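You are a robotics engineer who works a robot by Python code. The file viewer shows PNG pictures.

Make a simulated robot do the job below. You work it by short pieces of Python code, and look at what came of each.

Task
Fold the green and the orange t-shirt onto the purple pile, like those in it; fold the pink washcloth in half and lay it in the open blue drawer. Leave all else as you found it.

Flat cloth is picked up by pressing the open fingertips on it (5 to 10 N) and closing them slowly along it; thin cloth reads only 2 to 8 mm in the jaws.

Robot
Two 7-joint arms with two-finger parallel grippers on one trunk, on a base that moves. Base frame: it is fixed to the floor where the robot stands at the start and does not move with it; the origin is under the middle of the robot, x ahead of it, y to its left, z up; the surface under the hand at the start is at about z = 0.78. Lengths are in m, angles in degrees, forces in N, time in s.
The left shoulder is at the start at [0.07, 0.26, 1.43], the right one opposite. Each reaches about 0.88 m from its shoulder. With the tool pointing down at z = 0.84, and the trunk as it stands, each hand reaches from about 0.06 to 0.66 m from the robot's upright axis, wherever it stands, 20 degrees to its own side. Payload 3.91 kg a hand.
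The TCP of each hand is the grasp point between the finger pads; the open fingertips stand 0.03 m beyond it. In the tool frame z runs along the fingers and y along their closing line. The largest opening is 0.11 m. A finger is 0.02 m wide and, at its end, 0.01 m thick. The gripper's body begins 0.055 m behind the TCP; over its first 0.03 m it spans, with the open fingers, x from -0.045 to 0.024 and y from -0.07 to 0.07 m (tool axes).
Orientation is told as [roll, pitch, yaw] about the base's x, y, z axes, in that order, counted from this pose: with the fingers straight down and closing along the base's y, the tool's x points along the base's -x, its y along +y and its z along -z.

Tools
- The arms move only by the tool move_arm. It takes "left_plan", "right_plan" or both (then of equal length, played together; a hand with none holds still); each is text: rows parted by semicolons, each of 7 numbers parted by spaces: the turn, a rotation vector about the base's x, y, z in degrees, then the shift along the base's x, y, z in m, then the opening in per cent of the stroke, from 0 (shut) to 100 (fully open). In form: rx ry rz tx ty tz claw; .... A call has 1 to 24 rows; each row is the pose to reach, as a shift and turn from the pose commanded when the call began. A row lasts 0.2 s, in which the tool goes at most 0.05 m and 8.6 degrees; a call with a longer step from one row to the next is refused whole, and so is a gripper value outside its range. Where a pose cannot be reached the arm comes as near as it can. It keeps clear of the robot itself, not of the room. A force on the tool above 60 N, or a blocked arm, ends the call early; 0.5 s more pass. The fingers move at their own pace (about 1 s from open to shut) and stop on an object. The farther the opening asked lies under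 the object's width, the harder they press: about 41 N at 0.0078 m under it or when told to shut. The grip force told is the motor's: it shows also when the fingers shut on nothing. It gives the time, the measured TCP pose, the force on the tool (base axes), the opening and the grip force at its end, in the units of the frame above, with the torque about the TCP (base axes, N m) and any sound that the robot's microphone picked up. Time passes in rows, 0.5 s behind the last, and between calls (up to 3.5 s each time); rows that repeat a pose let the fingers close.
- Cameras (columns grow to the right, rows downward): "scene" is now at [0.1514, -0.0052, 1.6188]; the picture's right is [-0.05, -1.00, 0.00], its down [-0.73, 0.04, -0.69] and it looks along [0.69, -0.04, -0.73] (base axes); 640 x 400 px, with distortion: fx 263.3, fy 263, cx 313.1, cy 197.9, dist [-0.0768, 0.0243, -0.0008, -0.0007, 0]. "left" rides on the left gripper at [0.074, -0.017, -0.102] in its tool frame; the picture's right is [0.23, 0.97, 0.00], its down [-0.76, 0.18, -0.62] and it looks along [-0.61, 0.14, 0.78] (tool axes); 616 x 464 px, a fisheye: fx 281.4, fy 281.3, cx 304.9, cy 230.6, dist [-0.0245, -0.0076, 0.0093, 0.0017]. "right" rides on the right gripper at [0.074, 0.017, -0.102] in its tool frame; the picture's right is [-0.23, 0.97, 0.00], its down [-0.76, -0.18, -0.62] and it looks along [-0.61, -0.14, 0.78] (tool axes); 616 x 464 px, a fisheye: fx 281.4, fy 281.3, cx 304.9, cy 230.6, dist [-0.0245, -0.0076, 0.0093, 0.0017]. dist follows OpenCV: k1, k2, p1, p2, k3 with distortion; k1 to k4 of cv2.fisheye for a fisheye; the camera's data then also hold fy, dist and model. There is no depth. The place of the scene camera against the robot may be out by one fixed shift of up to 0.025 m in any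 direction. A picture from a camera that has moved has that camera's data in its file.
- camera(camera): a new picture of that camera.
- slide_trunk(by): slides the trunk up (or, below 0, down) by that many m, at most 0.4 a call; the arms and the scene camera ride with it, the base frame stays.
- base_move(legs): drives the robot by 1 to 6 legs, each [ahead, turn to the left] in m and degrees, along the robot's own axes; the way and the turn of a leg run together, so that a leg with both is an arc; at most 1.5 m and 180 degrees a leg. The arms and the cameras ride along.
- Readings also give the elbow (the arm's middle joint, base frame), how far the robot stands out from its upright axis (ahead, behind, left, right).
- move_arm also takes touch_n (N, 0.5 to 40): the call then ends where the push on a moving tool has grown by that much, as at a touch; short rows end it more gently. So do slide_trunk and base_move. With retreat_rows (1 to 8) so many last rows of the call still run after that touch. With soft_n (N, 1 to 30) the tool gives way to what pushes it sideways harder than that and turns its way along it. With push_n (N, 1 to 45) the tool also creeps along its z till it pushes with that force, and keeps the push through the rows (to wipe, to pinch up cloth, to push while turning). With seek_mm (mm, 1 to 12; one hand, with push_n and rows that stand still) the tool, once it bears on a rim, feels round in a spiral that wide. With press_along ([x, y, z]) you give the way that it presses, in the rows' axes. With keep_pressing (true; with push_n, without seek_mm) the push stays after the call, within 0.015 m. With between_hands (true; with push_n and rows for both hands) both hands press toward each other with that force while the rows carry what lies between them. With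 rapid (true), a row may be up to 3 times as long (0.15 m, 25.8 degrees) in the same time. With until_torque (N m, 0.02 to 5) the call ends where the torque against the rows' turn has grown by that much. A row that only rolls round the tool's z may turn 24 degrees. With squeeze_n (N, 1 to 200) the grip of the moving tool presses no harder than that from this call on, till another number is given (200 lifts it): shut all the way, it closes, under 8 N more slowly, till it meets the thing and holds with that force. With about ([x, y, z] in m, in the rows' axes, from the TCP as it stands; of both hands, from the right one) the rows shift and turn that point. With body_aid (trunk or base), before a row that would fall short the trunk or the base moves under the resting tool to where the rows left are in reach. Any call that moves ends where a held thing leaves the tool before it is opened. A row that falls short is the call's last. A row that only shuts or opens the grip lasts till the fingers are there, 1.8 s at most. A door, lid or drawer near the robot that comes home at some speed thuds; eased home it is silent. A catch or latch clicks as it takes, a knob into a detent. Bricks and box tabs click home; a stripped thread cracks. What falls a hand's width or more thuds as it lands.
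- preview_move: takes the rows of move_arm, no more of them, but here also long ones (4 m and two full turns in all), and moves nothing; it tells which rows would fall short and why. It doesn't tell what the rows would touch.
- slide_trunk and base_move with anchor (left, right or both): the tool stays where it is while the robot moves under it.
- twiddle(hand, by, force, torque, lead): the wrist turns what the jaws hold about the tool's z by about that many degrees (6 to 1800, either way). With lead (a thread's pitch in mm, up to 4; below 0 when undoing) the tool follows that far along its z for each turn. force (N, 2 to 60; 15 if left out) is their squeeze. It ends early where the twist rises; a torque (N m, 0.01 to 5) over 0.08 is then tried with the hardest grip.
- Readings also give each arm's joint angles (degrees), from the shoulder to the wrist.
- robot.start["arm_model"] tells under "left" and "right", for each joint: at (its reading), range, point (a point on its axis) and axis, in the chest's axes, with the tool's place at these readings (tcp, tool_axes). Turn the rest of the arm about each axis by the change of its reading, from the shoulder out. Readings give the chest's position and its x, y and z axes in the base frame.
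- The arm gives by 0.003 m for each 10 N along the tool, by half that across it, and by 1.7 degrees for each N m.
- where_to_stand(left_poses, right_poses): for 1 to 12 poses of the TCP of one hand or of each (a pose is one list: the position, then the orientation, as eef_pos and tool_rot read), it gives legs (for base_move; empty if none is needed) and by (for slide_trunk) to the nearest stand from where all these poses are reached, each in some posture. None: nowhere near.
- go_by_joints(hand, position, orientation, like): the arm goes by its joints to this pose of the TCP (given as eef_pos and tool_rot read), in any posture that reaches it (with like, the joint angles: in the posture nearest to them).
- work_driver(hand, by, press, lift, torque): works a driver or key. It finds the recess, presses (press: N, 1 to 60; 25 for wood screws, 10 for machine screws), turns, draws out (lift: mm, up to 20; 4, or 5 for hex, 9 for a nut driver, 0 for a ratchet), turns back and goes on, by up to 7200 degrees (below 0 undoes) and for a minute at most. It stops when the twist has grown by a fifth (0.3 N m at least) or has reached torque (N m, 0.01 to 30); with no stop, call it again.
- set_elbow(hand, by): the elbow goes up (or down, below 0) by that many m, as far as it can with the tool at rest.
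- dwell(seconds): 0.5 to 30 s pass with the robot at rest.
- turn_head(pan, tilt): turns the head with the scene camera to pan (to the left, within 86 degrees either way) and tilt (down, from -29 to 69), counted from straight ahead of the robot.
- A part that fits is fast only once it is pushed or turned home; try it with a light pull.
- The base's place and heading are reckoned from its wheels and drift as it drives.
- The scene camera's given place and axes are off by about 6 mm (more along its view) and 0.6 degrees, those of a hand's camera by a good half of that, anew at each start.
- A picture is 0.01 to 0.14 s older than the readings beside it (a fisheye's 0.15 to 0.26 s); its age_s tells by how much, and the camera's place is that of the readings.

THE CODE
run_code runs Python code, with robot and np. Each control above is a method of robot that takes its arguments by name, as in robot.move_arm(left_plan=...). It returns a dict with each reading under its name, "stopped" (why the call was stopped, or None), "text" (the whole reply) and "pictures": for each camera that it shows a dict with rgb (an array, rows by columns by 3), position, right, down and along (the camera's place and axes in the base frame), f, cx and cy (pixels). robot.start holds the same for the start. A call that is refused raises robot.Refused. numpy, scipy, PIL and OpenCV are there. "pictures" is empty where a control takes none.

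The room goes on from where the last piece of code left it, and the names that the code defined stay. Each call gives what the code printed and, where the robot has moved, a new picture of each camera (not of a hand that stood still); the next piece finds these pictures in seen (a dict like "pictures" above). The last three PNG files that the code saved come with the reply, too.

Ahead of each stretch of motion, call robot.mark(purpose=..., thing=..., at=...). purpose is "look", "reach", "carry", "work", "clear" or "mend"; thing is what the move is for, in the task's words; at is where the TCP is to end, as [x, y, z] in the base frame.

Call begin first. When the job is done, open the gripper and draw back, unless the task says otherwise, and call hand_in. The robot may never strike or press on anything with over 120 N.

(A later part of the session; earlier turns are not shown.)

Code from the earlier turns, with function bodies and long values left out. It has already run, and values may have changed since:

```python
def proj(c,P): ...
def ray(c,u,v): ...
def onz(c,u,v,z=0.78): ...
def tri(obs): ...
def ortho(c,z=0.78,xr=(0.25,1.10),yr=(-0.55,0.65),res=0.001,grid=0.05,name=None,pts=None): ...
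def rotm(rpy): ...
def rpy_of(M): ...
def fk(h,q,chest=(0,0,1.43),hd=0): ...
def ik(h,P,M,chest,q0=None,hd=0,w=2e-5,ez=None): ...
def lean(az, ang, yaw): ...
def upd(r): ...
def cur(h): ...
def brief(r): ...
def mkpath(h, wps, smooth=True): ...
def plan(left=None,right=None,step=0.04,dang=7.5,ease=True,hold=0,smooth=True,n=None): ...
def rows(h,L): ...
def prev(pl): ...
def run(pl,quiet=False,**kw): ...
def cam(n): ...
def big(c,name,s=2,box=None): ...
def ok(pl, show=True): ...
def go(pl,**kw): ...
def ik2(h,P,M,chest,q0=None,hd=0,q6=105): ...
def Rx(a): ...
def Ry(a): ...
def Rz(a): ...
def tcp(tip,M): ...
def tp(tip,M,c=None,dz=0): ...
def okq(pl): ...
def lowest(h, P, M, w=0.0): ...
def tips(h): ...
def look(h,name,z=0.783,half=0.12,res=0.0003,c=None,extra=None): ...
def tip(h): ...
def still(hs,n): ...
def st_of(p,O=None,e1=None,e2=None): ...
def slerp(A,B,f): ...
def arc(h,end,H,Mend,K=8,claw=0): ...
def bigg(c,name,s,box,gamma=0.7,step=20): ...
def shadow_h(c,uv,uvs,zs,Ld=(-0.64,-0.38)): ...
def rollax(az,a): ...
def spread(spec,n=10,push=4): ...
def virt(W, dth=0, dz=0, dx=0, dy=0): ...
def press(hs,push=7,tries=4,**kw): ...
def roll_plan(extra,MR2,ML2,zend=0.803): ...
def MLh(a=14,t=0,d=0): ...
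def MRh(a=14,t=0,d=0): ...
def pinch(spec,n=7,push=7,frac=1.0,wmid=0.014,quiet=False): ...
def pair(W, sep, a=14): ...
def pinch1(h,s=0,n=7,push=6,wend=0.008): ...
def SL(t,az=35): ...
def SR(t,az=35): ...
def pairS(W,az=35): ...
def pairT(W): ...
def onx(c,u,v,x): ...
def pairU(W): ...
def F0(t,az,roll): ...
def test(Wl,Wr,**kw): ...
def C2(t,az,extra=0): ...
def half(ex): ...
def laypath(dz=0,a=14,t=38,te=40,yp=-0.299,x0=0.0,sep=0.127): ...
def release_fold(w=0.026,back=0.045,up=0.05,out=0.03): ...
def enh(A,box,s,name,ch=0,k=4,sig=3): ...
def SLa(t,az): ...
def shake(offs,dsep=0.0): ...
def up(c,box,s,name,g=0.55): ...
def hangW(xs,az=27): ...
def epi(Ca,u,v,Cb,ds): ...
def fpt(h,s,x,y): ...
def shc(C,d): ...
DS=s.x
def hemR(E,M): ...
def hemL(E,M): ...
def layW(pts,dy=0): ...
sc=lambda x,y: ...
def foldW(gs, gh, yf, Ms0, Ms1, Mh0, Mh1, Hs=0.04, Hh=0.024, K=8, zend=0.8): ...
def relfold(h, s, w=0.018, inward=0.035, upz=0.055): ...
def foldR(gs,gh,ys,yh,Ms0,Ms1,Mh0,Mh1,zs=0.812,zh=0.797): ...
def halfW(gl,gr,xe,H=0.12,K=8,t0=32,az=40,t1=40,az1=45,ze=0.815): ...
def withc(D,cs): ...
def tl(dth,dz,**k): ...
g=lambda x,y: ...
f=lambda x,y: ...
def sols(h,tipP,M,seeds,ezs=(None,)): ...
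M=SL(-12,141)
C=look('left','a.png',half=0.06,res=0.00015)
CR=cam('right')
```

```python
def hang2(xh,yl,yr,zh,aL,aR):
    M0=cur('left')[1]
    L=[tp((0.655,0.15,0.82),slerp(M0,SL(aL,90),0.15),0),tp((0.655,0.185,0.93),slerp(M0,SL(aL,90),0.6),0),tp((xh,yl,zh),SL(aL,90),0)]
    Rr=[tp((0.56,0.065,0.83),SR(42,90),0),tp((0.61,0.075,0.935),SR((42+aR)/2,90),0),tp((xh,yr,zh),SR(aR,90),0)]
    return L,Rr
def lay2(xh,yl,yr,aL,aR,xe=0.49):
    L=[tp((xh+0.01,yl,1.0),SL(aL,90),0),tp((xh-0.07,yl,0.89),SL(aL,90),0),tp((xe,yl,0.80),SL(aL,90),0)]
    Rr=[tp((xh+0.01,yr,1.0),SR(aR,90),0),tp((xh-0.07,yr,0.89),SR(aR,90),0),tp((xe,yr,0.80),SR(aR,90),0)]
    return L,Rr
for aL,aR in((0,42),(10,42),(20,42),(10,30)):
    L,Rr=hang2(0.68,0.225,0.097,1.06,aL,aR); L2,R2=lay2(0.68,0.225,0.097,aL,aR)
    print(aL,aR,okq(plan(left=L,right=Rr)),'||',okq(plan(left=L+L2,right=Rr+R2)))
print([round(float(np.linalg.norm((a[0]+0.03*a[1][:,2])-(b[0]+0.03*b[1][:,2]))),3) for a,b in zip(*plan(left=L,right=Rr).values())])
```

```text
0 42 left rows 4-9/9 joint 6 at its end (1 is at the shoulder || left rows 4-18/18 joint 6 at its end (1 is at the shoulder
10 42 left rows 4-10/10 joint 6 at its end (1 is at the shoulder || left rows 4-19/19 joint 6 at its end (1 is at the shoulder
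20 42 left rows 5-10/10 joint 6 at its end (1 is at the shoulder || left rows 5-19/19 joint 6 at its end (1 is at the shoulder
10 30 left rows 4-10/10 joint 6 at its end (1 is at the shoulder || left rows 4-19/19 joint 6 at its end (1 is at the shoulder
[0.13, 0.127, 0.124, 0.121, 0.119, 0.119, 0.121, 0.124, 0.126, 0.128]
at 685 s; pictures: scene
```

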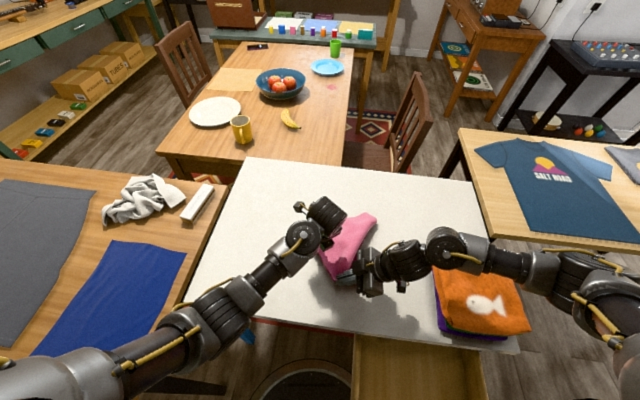

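```python
def swing(xh,yl,yr,zh,aL,aR):
    M0=cur('left')[1]
    L=[tp((0.655,0.155,0.815),slerp(M0,SL(aL,90),0.25),0),tp((xh-0.01,0.205,0.86),slerp(M0,SL(aL,90),0.7),0),tp((xh,yl,zh),SL(aL,90),0)]
    Rr=[tp((0.565,0.065,0.825),SR(42,90),0),tp((0.625,0.085,0.865),SR((42+aR)/2,90),0),tp((xh,yr,zh),SR(aR,90),0)]
    return L,Rr
for aL,aR,zh in((0,42,0.90),(0,42,0.88),(0,35,0.90),(-5,35,0.92)):
    L,Rr=swing(0.68,0.225,0.097,zh,aL,aR); L2,R2=lay2(0.68,0.225,0.097,aL,aR)
    dz=-(1.045-zh)
    Lf=[tp((0.60,0.225,0.88),SL(aL,90),0),tp((0.72,0.225,0.795),SL(aL,90),0)];Rf=[tp((0.60,0.097,0.88),SR(aR,90),0),tp((0.72,0.097,0.795),SR(aR,90),0)]
    print(aL,aR,zh,okq(plan(left=L,right=Rr)),'||',okq(plan(left=L+virt(L2,dz=dz),right=Rr+virt(R2,dz=dz))),'||',okq(plan(left=L+virt(L2+Lf,dz=dz),right=Rr+virt(R2+Rf,dz=dz))))
print([round(float(np.linalg.norm((a[0]+0.03*a[1][:,2])-(b[0]+0.03*b[1][:,2]))),3) for a,b in zip(*plan(left=L,right=Rr).values())])
```

```text
0 42 0.9 left rows 7-8/8 joint 6 at its end (1 is at the shoulder || left rows 7-8/17 joint 6 at its end (1 is at the shoulder || left rows 7-24/24 joint 6 at its end (1 is at the shoulder | right rows 24-24/24 the arm is stretched; short by 0.003 m and 0.0 degrees; the last pose is in reach with the
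0 42 0.88 left rows 8-8/8 joint 6 at its end (1 is at the shoulder || OK || left rows 8-24/24 joint 6 at its end (1 is at the shoulder | right rows 24-24/24 the arm is stretched; short by 0.017 m and 0.0 degrees; the last pose is in reach with the
0 35 0.9 left rows 7-8/8 joint 6 at its end (1 is at the shoulder || left rows 7-8/17 joint 6 at its end (1 is at the shoulder || left rows 7-24/24 joint 6 at its end (1 is at the shoulder
-5 35 0.92 left rows 7-8/8 joint 6 at its end (1 is at the shoulder || left rows 7-8/17 joint 6 at its end (1 is at the shoulder || left rows 7-24/24 joint 6 at its end (1 is at the shoulder
[0.13, 0.128, 0.127, 0.128, 0.128, 0.128, 0.128, 0.128]
at 685 s; pictures: scene
```

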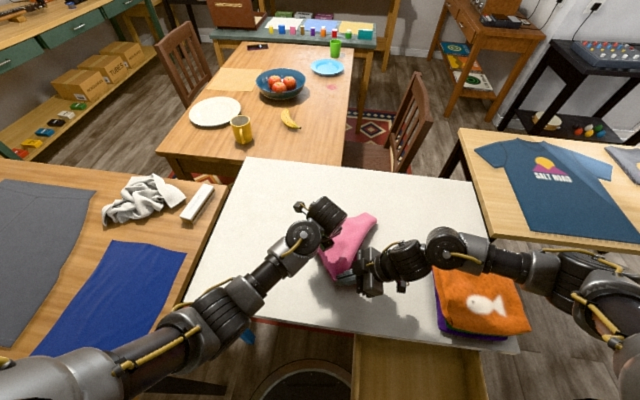

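```python
def swing(xh,yl,yr,zh,ML,MR):
    M0=cur('left')[1]; M1=cur('right')[1]
    L=[tp((0.655,0.155,0.815),slerp(M0,ML,0.25),0),tp((xh-0.01,0.205,0.87),slerp(M0,ML,0.7),0),tp((xh,yl,zh),ML,0)]
    Rr=[tp((0.565,0.065,0.825),slerp(M1,MR,0.2),0),tp((0.625,0.085,0.875),slerp(M1,MR,0.6),0),tp((xh,yr,zh),MR,0)]
    return L,Rr
def lay3(xh,yl,yr,ML,MR,xe=0.49):
    P=[(xh+0.01,1.0),(xh-0.07,0.89),(xe,0.80)]
    return [tp((x,yl,z),ML,0) for x,z in P],[tp((x,yr,z),MR,0) for x,z in P]
for aL,aR,t,zh in((0,42,25,0.92),(0,35,25,0.93),(0,30,30,0.95),(0,20,30,0.95),(0,30,40,0.98)):
    ML,MR=MLh(aL,t),MRh(aR,t)
    L,Rr=swing(0.68,0.225,0.097,zh,ML,MR); L2,R2=lay3(0.68,0.225,0.097,ML,MR)
    dz=-(1.045-zh)
    print(aL,aR,t,zh,okq(plan(left=L,right=Rr)),'||',okq(plan(left=L+virt(L2,dz=dz),right=Rr+virt(R2,dz=dz))))
```

```text
0 42 25 0.92 OK || OK
0 35 25 0.93 OK || OK
0 30 30 0.95 OK || OK
0 20 30 0.95 OK || OK
0 30 40 0.98 OK || OK
at 685 s; pictures: scene
```

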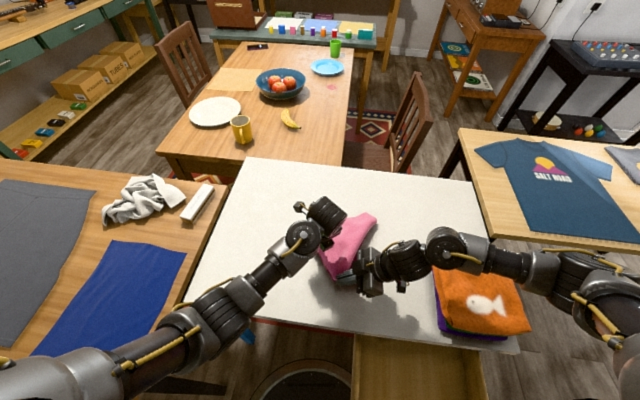

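```python
ML,MR=MLh(0,30),MRh(30,30)
L,Rr=swing(0.68,0.225,0.097,0.95,ML,MR)
robot.mark(purpose='work',thing='pink washcloth: lift it to hang flat',at=list(tcp((0.68,0.225,1.05),ML)))
r=go(plan(left=L,right=Rr,step=0.03))
if not r['stopped'] and r['left_grip_width']>0.001:
    r=upd(robot.slide_trunk(by=0.10)); brief(r)
S=shc(cam('scene'),DS); big(S,'a.png',4,(220,130,440,310))
```

```text
t 687.4 stopped: None
  left [0.6648, 0.2244, 0.9735] [29.7, 0.1, -89.5] F [0.0, 0.7, -0.2] w 0.0018 gf 41.5 q [27.7, 6.5, -43.7, 111.9, 21.5, -104.9, -71.8] el [0.374, 0.394, 0.975]
  right [0.6675, 0.0818, 0.9728] [-33.5, -25.8, 106.3] F [-0.2, -0.4, -0.4] w 0.0031 gf 41.3 q [63.1, 30.4, -78.1, 114.5, -54.5, -42.3, 57.0] el [0.564, -0.296, 1.151]
  > left joints allow a turn about the tool's z of: [120.0, -30.0]
  > right joints allow a turn about the tool's z of: [120.0, -240.0]
  chest [0.1421, 0.0841, 1.2996] base [0.1446, 0.0825, 6.5]
t 689.3 stopped: None
  left [0.6644, 0.2241, 1.0724] [29.7, 0.1, -89.6] F [-0.4, 0.0, 0.0] w 0.0018 gf 41.4 q [27.5, 6.5, -43.7, 111.9, 21.1, -104.9, -71.6] el [0.373, 0.394, 1.074]
  right [0.6677, 0.0817, 1.0717] [-33.4, -25.8, 106.3] F [-0.2, -0.3, -0.7] w 0.0031 gf 41.3 q [62.9, 30.5, -78.0, 114.5, -54.5, -42.3, 56.8] el [0.564, -0.297, 1.249]
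  chest [0.1424, 0.0843, 1.3994] base [0.1446, 0.0825, 6.5]
at 689 s; pictures: scene, right, left, a.png
```

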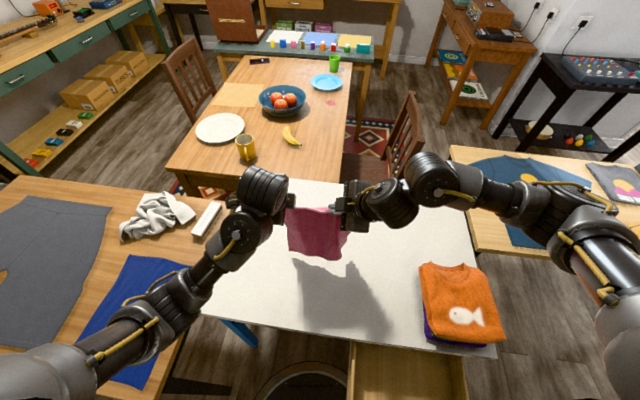

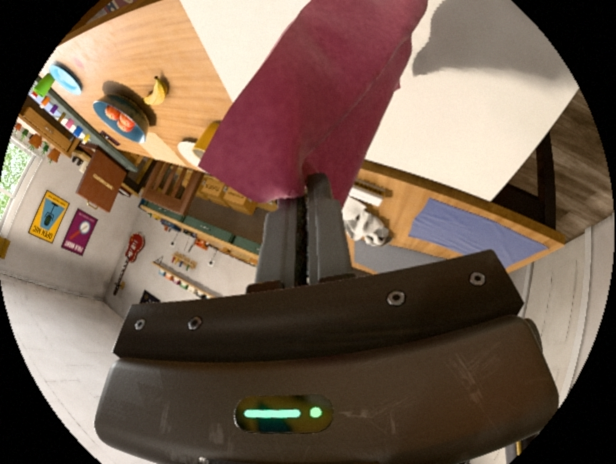

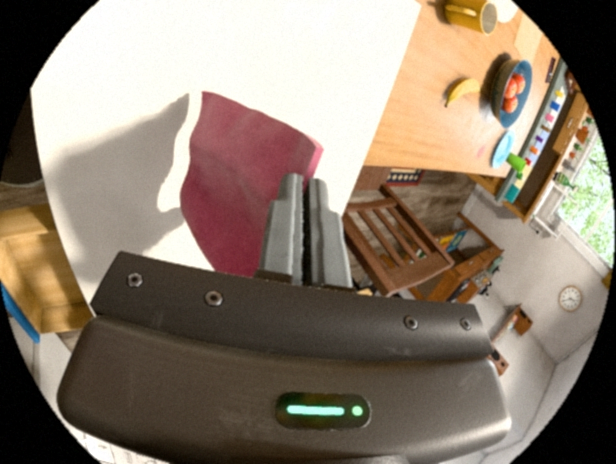

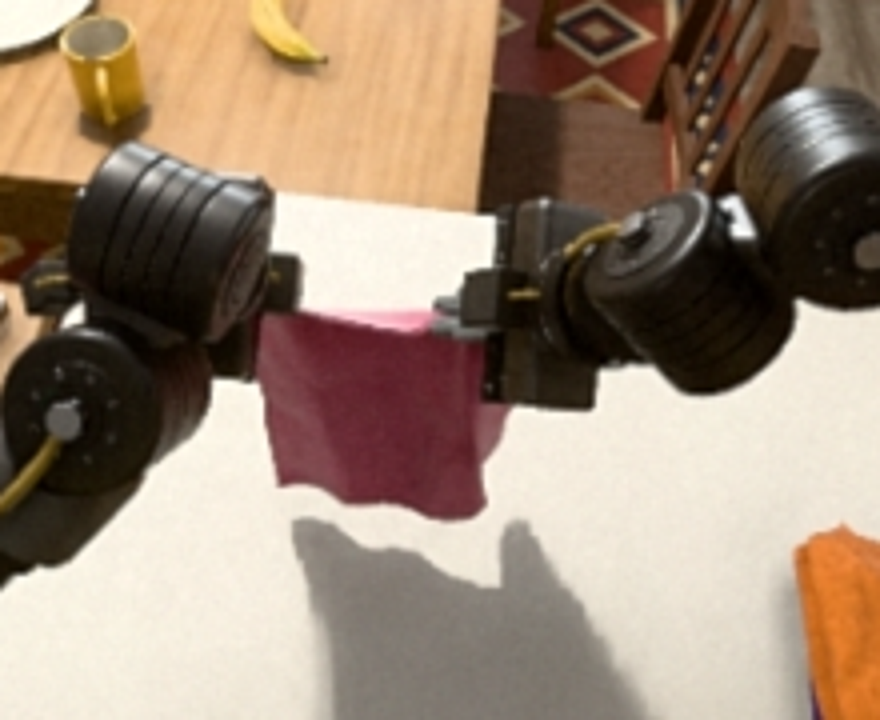

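```python
CLc=cam('left'); CR=cam('right')
up(CR,(170,0,470,230),3.5,'a.png',0.55)
bigg(CLc,'b.png',4,(140,70,350,290),0.6)
bigg(S,'c.png',9,(275,190,375,290),0.7,10)
```

```text
at 693 s; pictures: a.png, b.png, c.png
```

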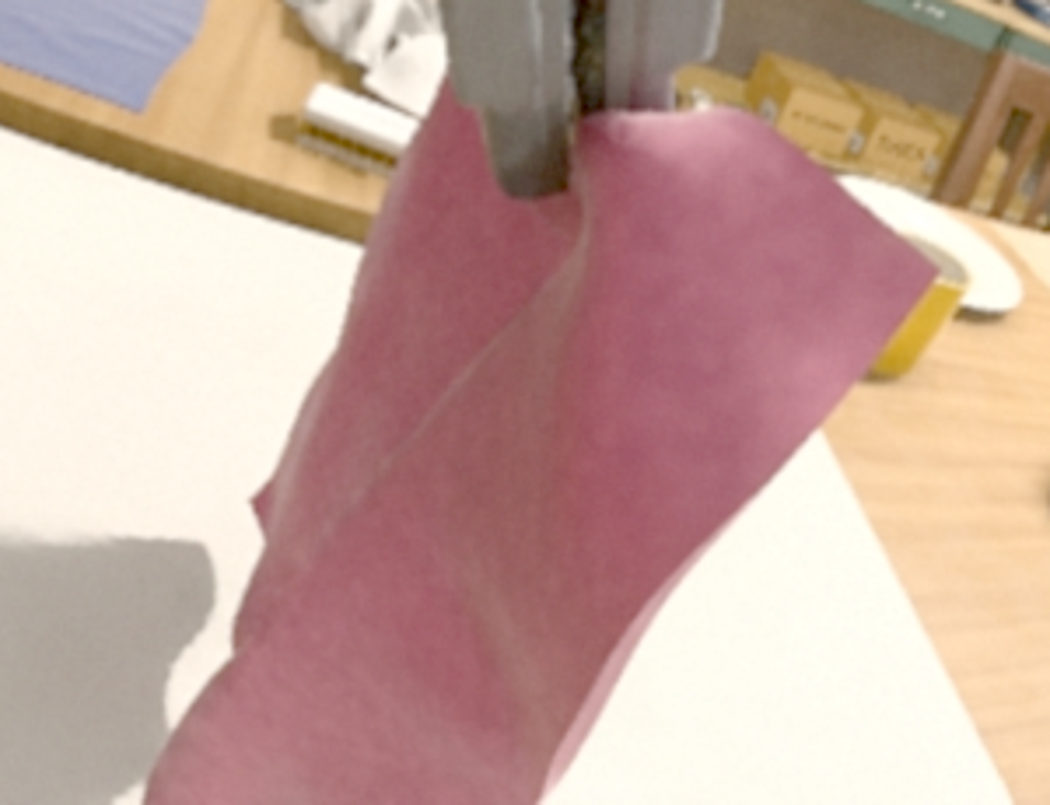

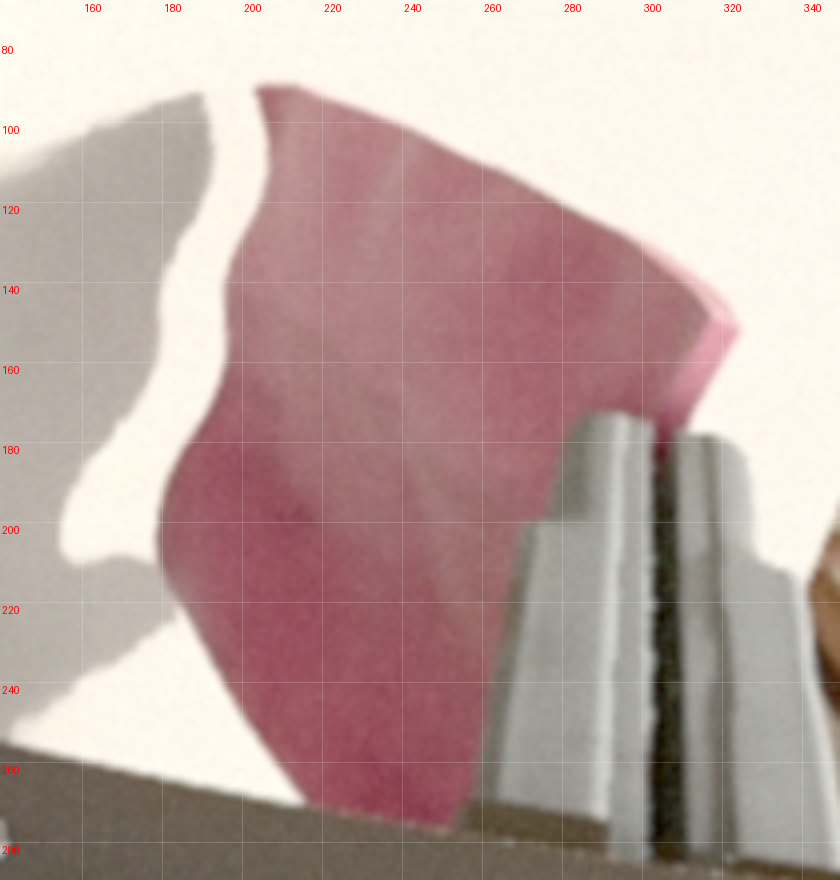

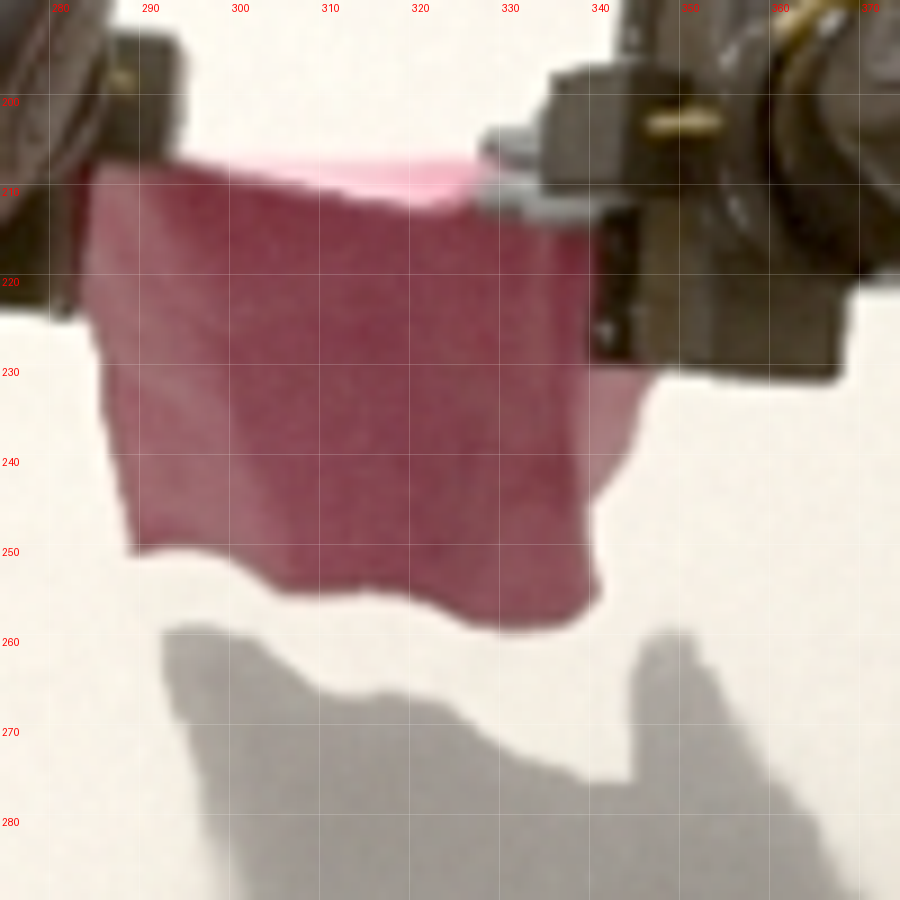

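```python
ML=MLh(0,30); MR=MRh(25,30,-12)
P=[(0.685,0.0,1.01,0.2),(0.64,0.02,0.95,0.5),(0.57,0.04,0.86,0.85),(0.50,0.05,0.80,1)]
M1=cur('right')[1]
L=[tp((x,0.225+d,z),ML,0) for x,d,z,f in P]; Rr=[tp((x,0.096+d,z),slerp(M1,MR,f),0) for x,d,z,f in P]
print(lowest('right',Rr[-1][0],MR),lowest('left',L[-1][0],ML))
robot.mark(purpose='work',thing='pink washcloth: lay it flat',at=list(L[-1][0]))
r=go(plan(left=L,right=Rr,step=0.025))
S=shc(cam('scene'),DS); ortho(S,z=0.783,xr=(0.40,0.85),yr=(-0.08,0.42),res=0.0005,grid=0.05,name='a.png',pts=tips('left')+tips('right'))
```

```text
(np.float64(0.823), np.float64(0.843)) (np.float64(0.839), np.float64(0.881))
t 696.8 stopped: None
  left [0.485, 0.2755, 0.827] [30.2, 0.2, -90.1] F [0.2, 0.2, -0.3] w 0.0018 gf 41.2 q [-5.1, 21.3, -51.9, 105.8, 30.5, -62.1, -70.5] el [0.156, 0.4631, 1.038]
  right [0.4838, 0.1361, 0.8241] [-32.7, -21.7, 91.2] F [-0.3, -0.1, -0.3] w 0.0031 gf 40.7 q [44.2, 9.0, -126.5, 95.0, 21.6, -69.3, 31.6] el [0.493, -0.173, 1.116]
  > left joints allow a turn about the tool's z of: [250.0, -100.0]
  > right joints allow a turn about the tool's z of: [240.0, -280.0]
  chest [0.1422, 0.0844, 1.3998] base [0.1447, 0.0825, 6.5]
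at 697 s; pictures: scene, right, left, a.png
```

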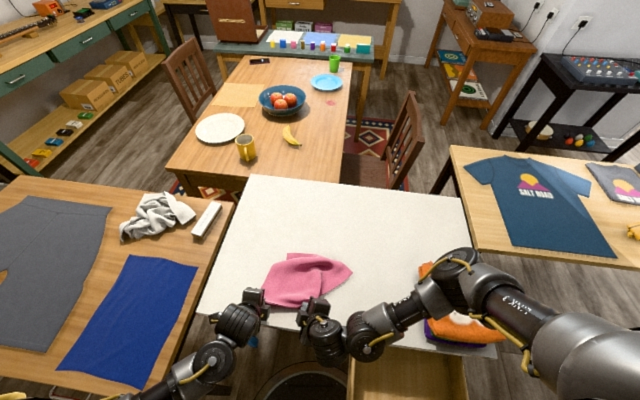

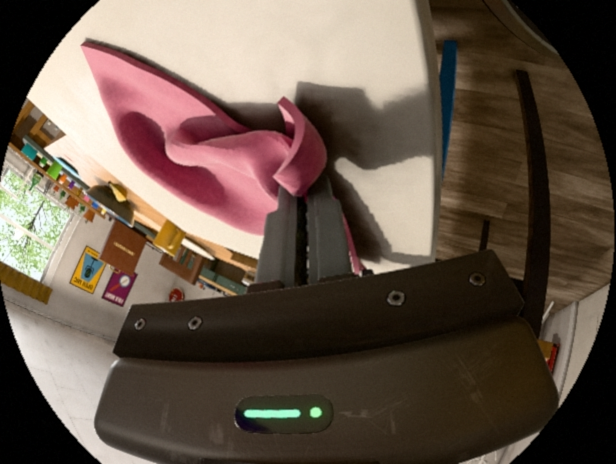

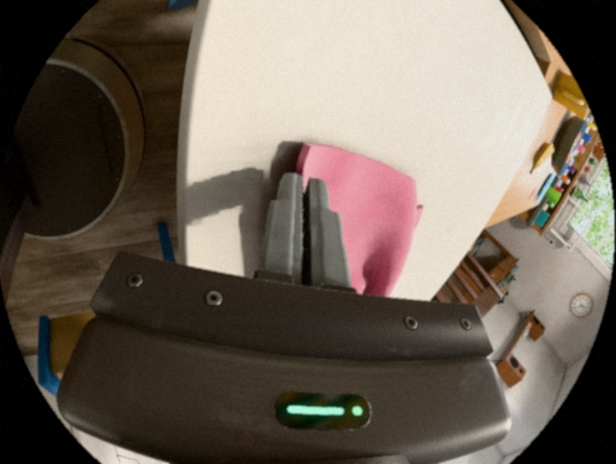

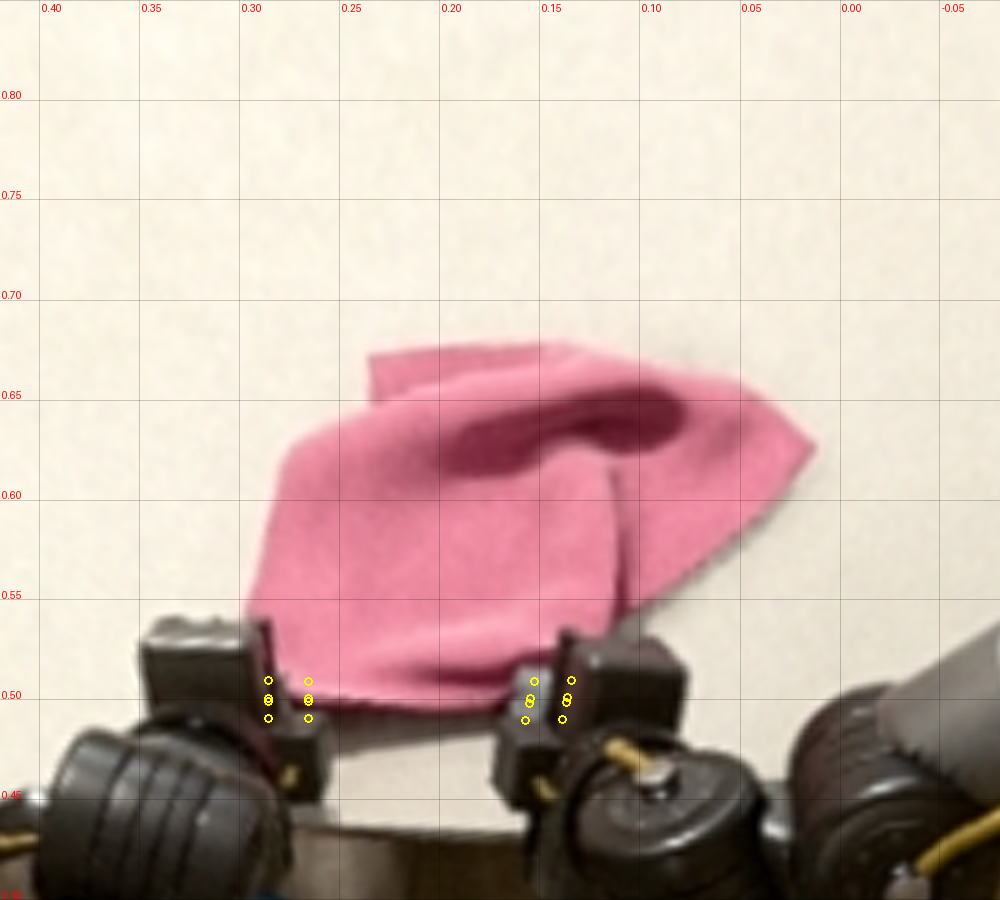

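```python
CR=cam('right'); CLc=cam('left')
up(CR,(70,20,390,280),3.4,'a.png',0.6)
ortho(CR,z=0.785,xr=(0.44,0.70),yr=(-0.02,0.24),res=0.0003,grid=0.02,name='b.png',pts=tips('right'))
big(S,'c.png',8,(250,240,370,330))
print(CR['position'])
for n,(u,v) in dict(P=(284,98),P2=(279,105),R=(84,41)).items():
    print(n,[np.round(onz(CR,u,v,z),3) for z in (0.784,0.80,0.82,0.84)])
```

```text
[0.416 0.038 0.867]
P [array([0.495, 0.097, 0.784]), array([0.48 , 0.085, 0.8  ]), array([0.461, 0.071, 0.82 ]), array([0.442, 0.057, 0.84 ])]
P2 [array([0.5  , 0.1  , 0.784]), array([0.484, 0.088, 0.8  ]), array([0.464, 0.073, 0.82 ]), array([0.444, 0.058, 0.84 ])]
R [array([0.618, 0.008, 0.784]), array([0.579, 0.014, 0.8  ]), array([0.53 , 0.021, 0.82 ]), array([0.482, 0.028, 0.84 ])]
at 697 s; pictures: a.png, b.png, c.png
```

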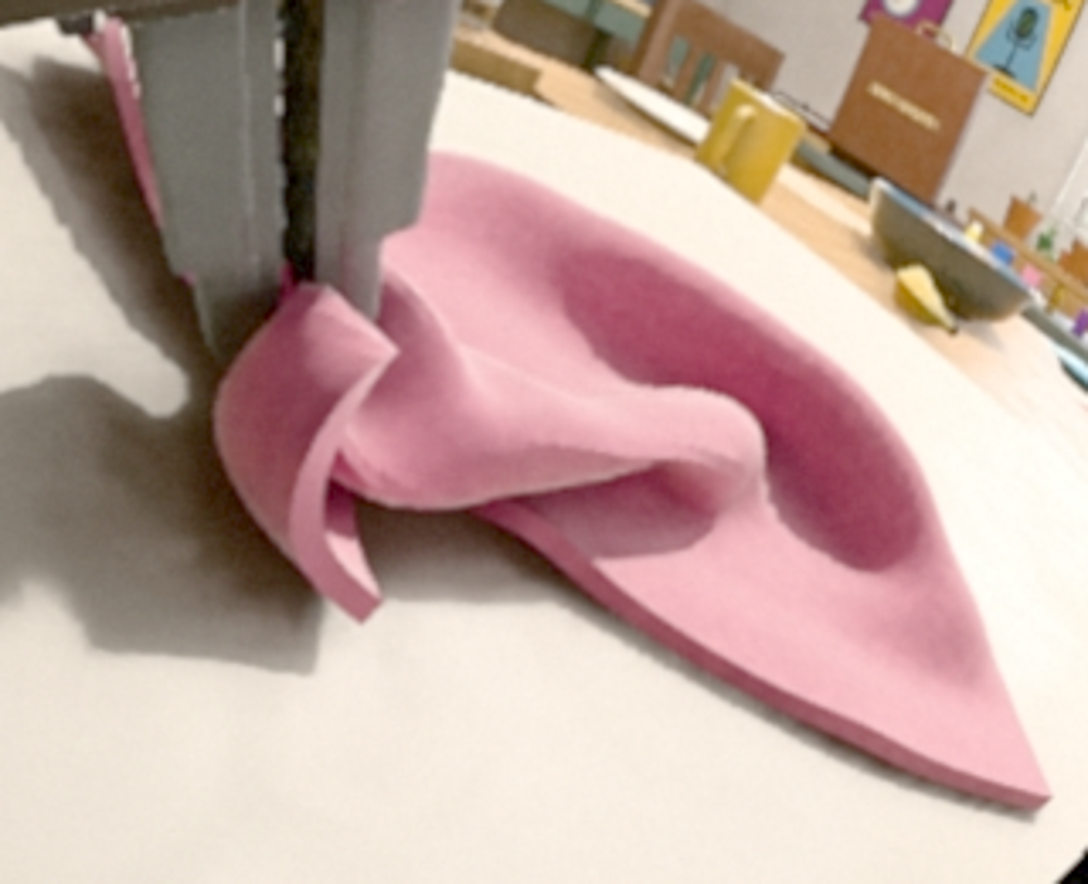

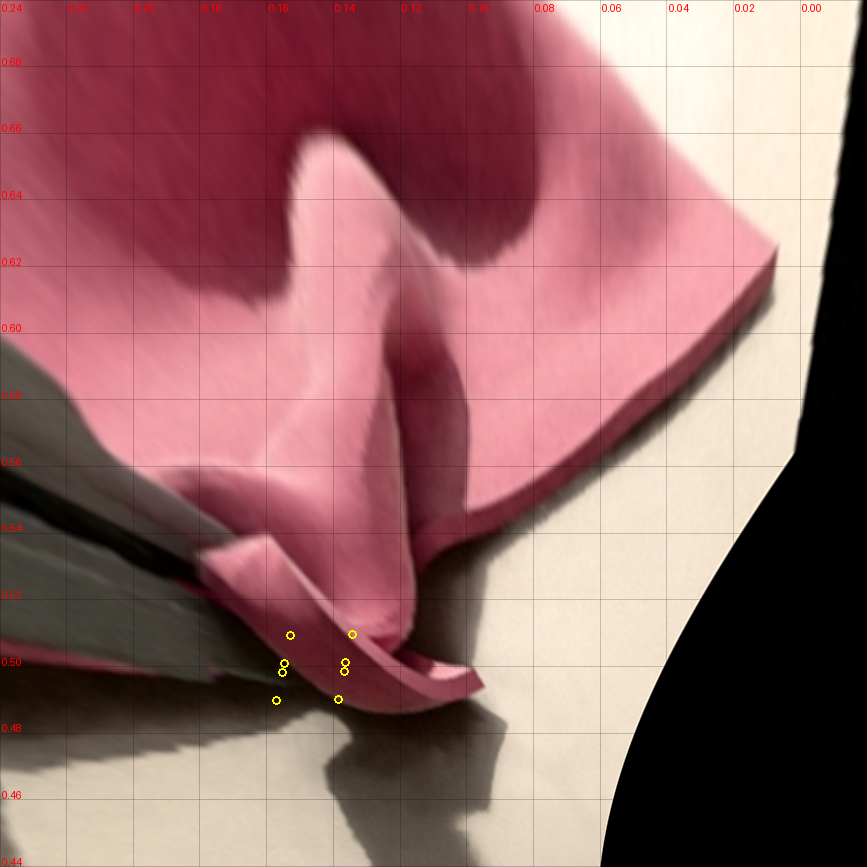

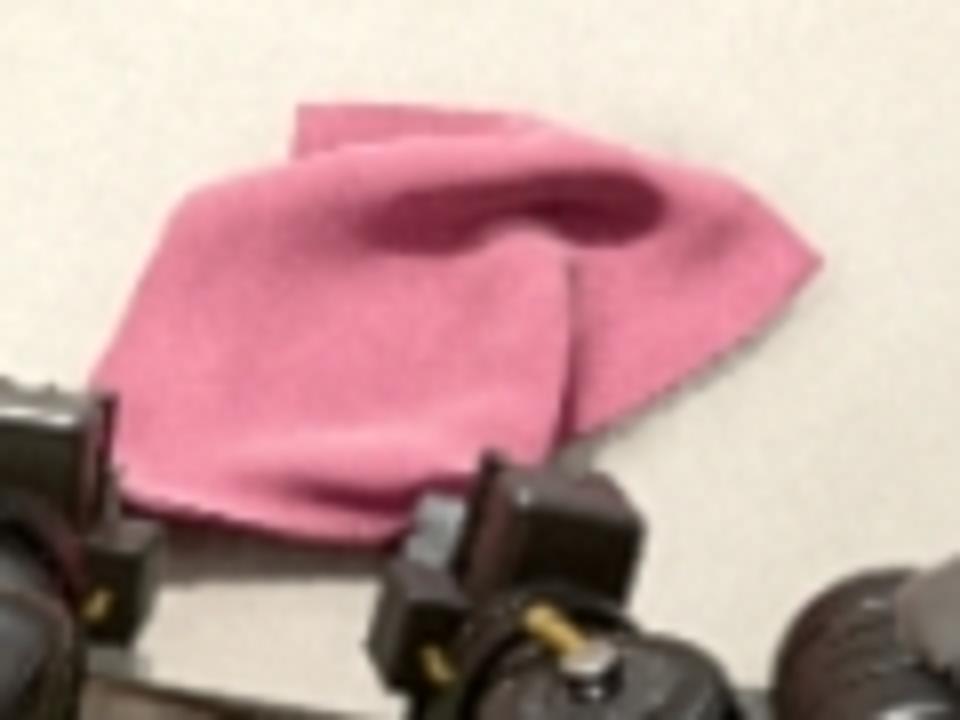

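```python
p,M=cur('right'); t0=tip('right'); MH=MRh(20,10)
W=[tp(t0+[-0.012,0,0.0],M,22),tp(t0+[-0.018,-0.01,0.03],slerp(M,MH,0.4),34),tp((0.485,0.105,0.845),MH,42)]
robot.mark(purpose='mend',thing='pink washcloth: grip nearer its right corner',at=list(W[-1][0]))
pl=plan(right=W,step=0.015)
r=go(pl)
CR=cam('right'); up(CR,(100,20,420,280),3.2,'a.png',0.6)
ortho(CR,z=0.785,xr=(0.42,0.66),yr=(0.0,0.24),res=0.0003,grid=0.02,name='b.png',pts=tips('right'))
```

```text
t 698.6 stopped: None
  left [0.4849, 0.2756, 0.8271] [30.2, 0.2, -90.1] F [-0.2, 0.2, -0.3] w 0.0018 gf 40.8 q [-5.1, 21.3, -51.8, 105.7, 30.4, -62.1, -70.5] el [0.156, 0.4631, 1.038]
  right [0.4793, 0.0954, 0.8729] [-10.8, -19.4, 93.5] F [0.1, -0.3, -0.5] w 0.0447 gf 0.0 q [24.9, 19.3, -66.1, 106.0, -61.2, -60.4, 47.8] el [0.416, -0.245, 1.073]
  > right joints allow a turn about the tool's z of: [220.0, -270.0]
  chest [0.1416, 0.0846, 1.4] base [0.1447, 0.0825, 6.5]
at 699 s; pictures: scene, right, a.png, b.png
```

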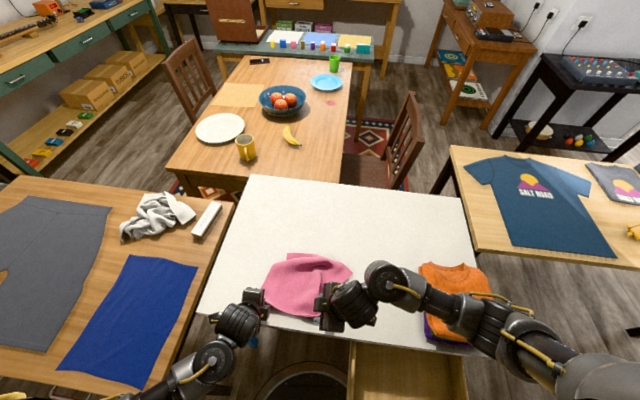

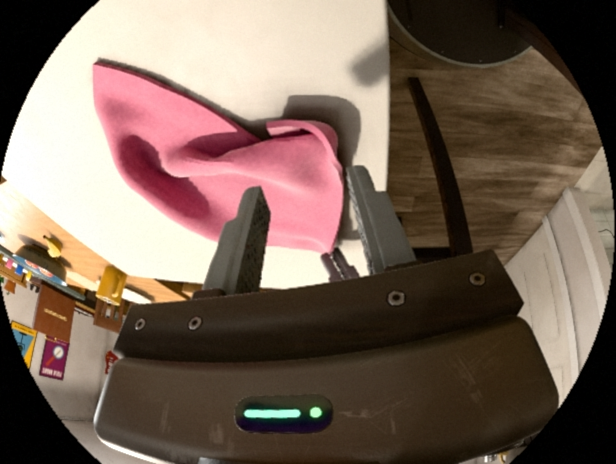

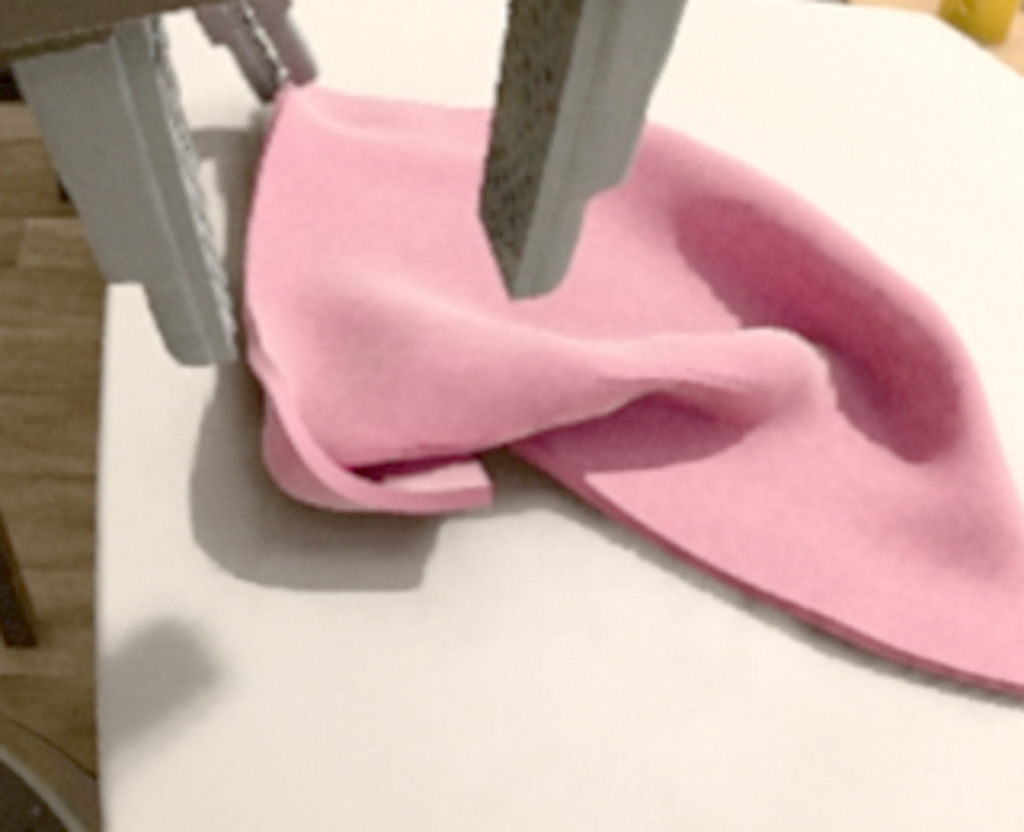

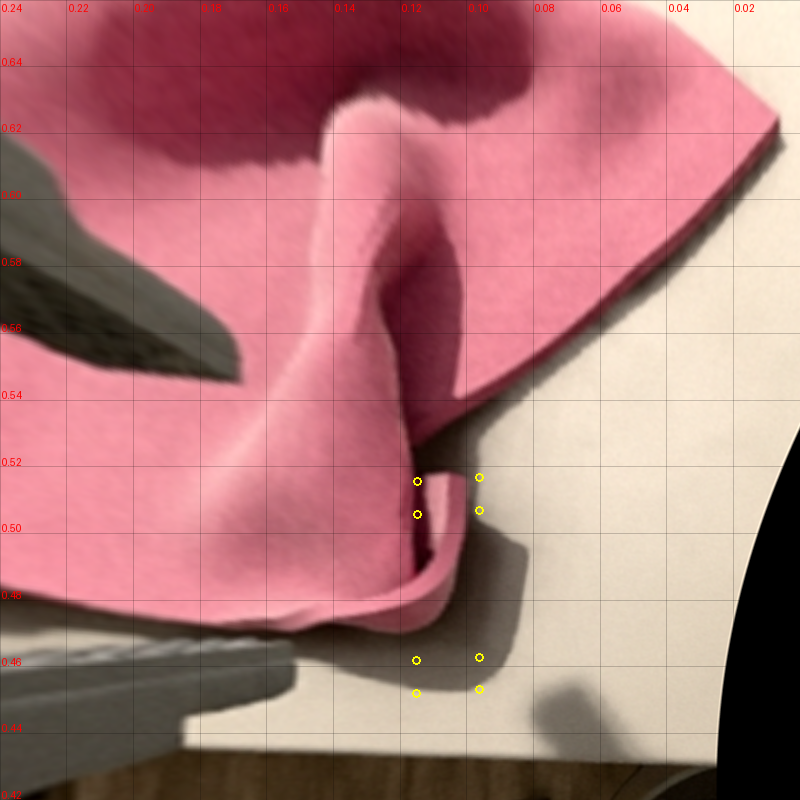

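```python
bigg(CR,'a.png',9,(245,85,365,175),0.6,10)
CLc=cam('left'); S=shc(cam('scene'),DS)
print(CR['position'])
```

```text
[ 0.45  -0.008  0.939]
at 699 s; pictures: a.png
```

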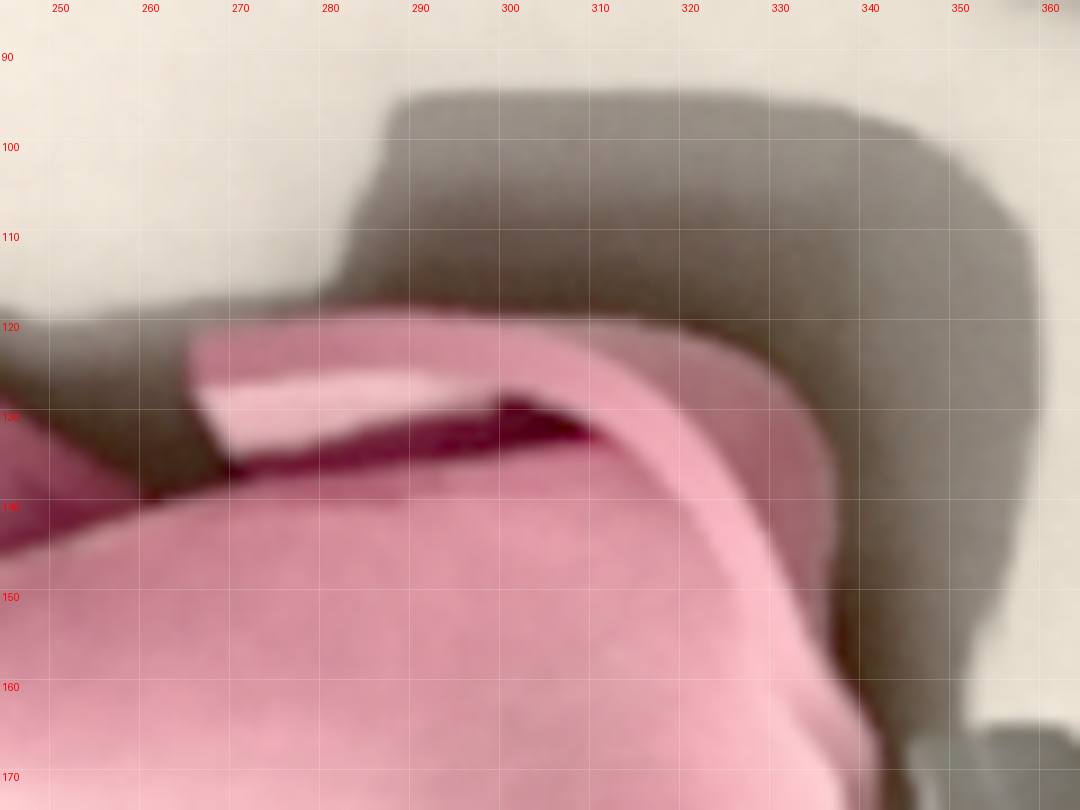

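```python
print('P',shadow_h(CR,(266,123),(289,96),0.78))
print('curl',shadow_h(CR,(320,130),(354,105),0.78))
print('edge',shadow_h(CR,(333,153),(359,130),0.78))
for uv in((266,123),(290,122),(310,126),(325,140),(335,158),(270,136),(270,138),(300,135)):
    print(uv,[np.round(onz(CR,*uv,z),3) for z in (0.79,0.80,0.81)])
print(onz(CR,289,96,0.78),onz(CR,354,105,0.78),onz(CR,282,117,0.78),onz(CR,250,120,0.78))
```

```text
P (np.float64(0.0021273029045938137), array([0.511, 0.091, 0.799]))
curl (np.float64(0.010103298024217503), array([0.478, 0.1  , 0.801]))
edge (np.float64(0.007608838751556808), array([0.473, 0.124, 0.799]))
(266, 123) [array([0.515, 0.098, 0.79 ]), array([0.51 , 0.091, 0.8  ]), array([0.506, 0.083, 0.81 ])]
(290, 122) [array([0.498, 0.1  , 0.79 ]), array([0.495, 0.092, 0.8  ]), array([0.492, 0.085, 0.81 ])]
(310, 126) [array([0.486, 0.105, 0.79 ]), array([0.484, 0.097, 0.8  ]), array([0.481, 0.09 , 0.81 ])]
(325, 140) [array([0.478, 0.119, 0.79 ]), array([0.476, 0.11 , 0.8  ]), array([0.474, 0.102, 0.81 ])]
(335, 158) [array([0.474, 0.137, 0.79 ]), array([0.472, 0.127, 0.8  ]), array([0.471, 0.118, 0.81 ])]
(270, 136) [array([0.516, 0.11 , 0.79 ]), array([0.511, 0.102, 0.8  ]), array([0.507, 0.094, 0.81 ])]
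(270, 138) [array([0.516, 0.111, 0.79 ]), array([0.512, 0.103, 0.8  ]), array([0.507, 0.095, 0.81 ])]
(300, 135) [array([0.495, 0.112, 0.79 ]), array([0.492, 0.104, 0.8  ]), array([0.489, 0.096, 0.81 ])]
[0.497 0.085 0.78 ] [0.456 0.098 0.78 ] [0.506 0.102 0.78 ] [0.53 0.1  0.78]
at 699 s; pictures: none, as the robot has not moved
```

```python
G=np.array([0.499,0.103,0.794])
for yaw in (179,0):
    MG=lean(90,45,yaw); pre=G-0.028*MG[:,2]
    Wm=[tp((0.495,0.085,0.85),slerp(cur('right')[1],MG,0.5),30),tp(pre,MG,14),tp(G,MG,14)]
    print(yaw,lowest('right',Wm[-1][0],MG),okq(plan(right=Wm)))
    ME=MRh(10,30) if yaw else MLh(-10,30)
    Wr=Wm+[tp((0.53,0.075,0.87),slerp(MG,ME,0.6),0),tp((0.62,0.06,0.97),ME,0),tp((0.73,0.05,1.05),ME,0)]
    print('   ',okq(plan(right=Wr)))
print(okq(plan(left=[tp((0.53,0.265,0.87),MLh(0,30),0),tp((0.62,0.25,0.97),MLh(0,30),0),tp((0.73,0.24,1.05),MLh(0,30),0)])))
```

```text
179 (np.float64(0.804), np.float64(0.849)) OK
    OK
0 (np.float64(0.805), np.float64(0.874)) OK
    OK
OK
at 699 s; pictures: scene
```

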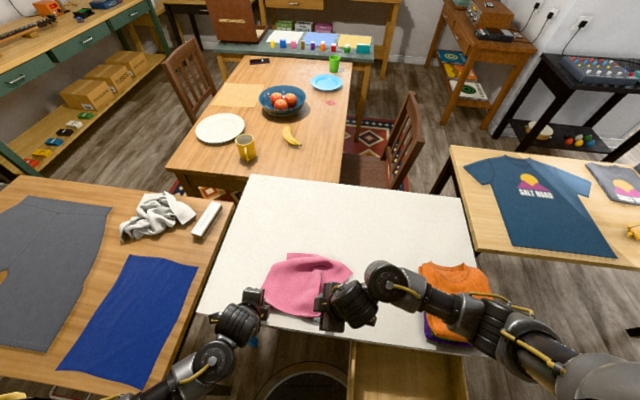

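```python
MG=lean(90,45,179); pre=G-0.028*MG[:,2]
robot.mark(purpose='reach',thing='pink washcloth, right corner',at=list(tcp(G,MG)))
r=go(plan(right=[tp((0.495,0.085,0.85),slerp(cur('right')[1],MG,0.5),30),tp(pre,MG,14)],step=0.03))
CR2=cam('right'); up(CR2,(200,80,420,260),5,'a.png',0.6); bigg(CR2,'b.png',6,(230,90,390,230),0.6,10); print(CR2['position'],tip('right'))
```

```text
t 701.7 stopped: None
  left [0.4849, 0.2756, 0.8272] [30.2, 0.2, -90.1] F [-0.1, 0.3, -0.2] w 0.0018 gf 41.2 q [-5.1, 21.3, -51.8, 105.7, 30.4, -62.1, -70.5] el [0.156, 0.4631, 1.038]
  right [0.4995, 0.0623, 0.8348] [-44.9, -0.7, 179.2] F [-0.1, -1.0, -0.6] w 0.0166 gf 0.0 q [31.6, 33.9, -84.2, 94.7, -24.0, -12.5, -57.0] el [0.436, -0.331, 1.12]
  > right joints allow a turn about the tool's z of: [270.0, -140.0]
  chest [0.1418, 0.0845, 1.4] base [0.1446, 0.0825, 6.5]
[ 0.573 -0.023  0.893] [0.5   0.083 0.814]
at 702 s; pictures: scene, right, a.png, b.png
```

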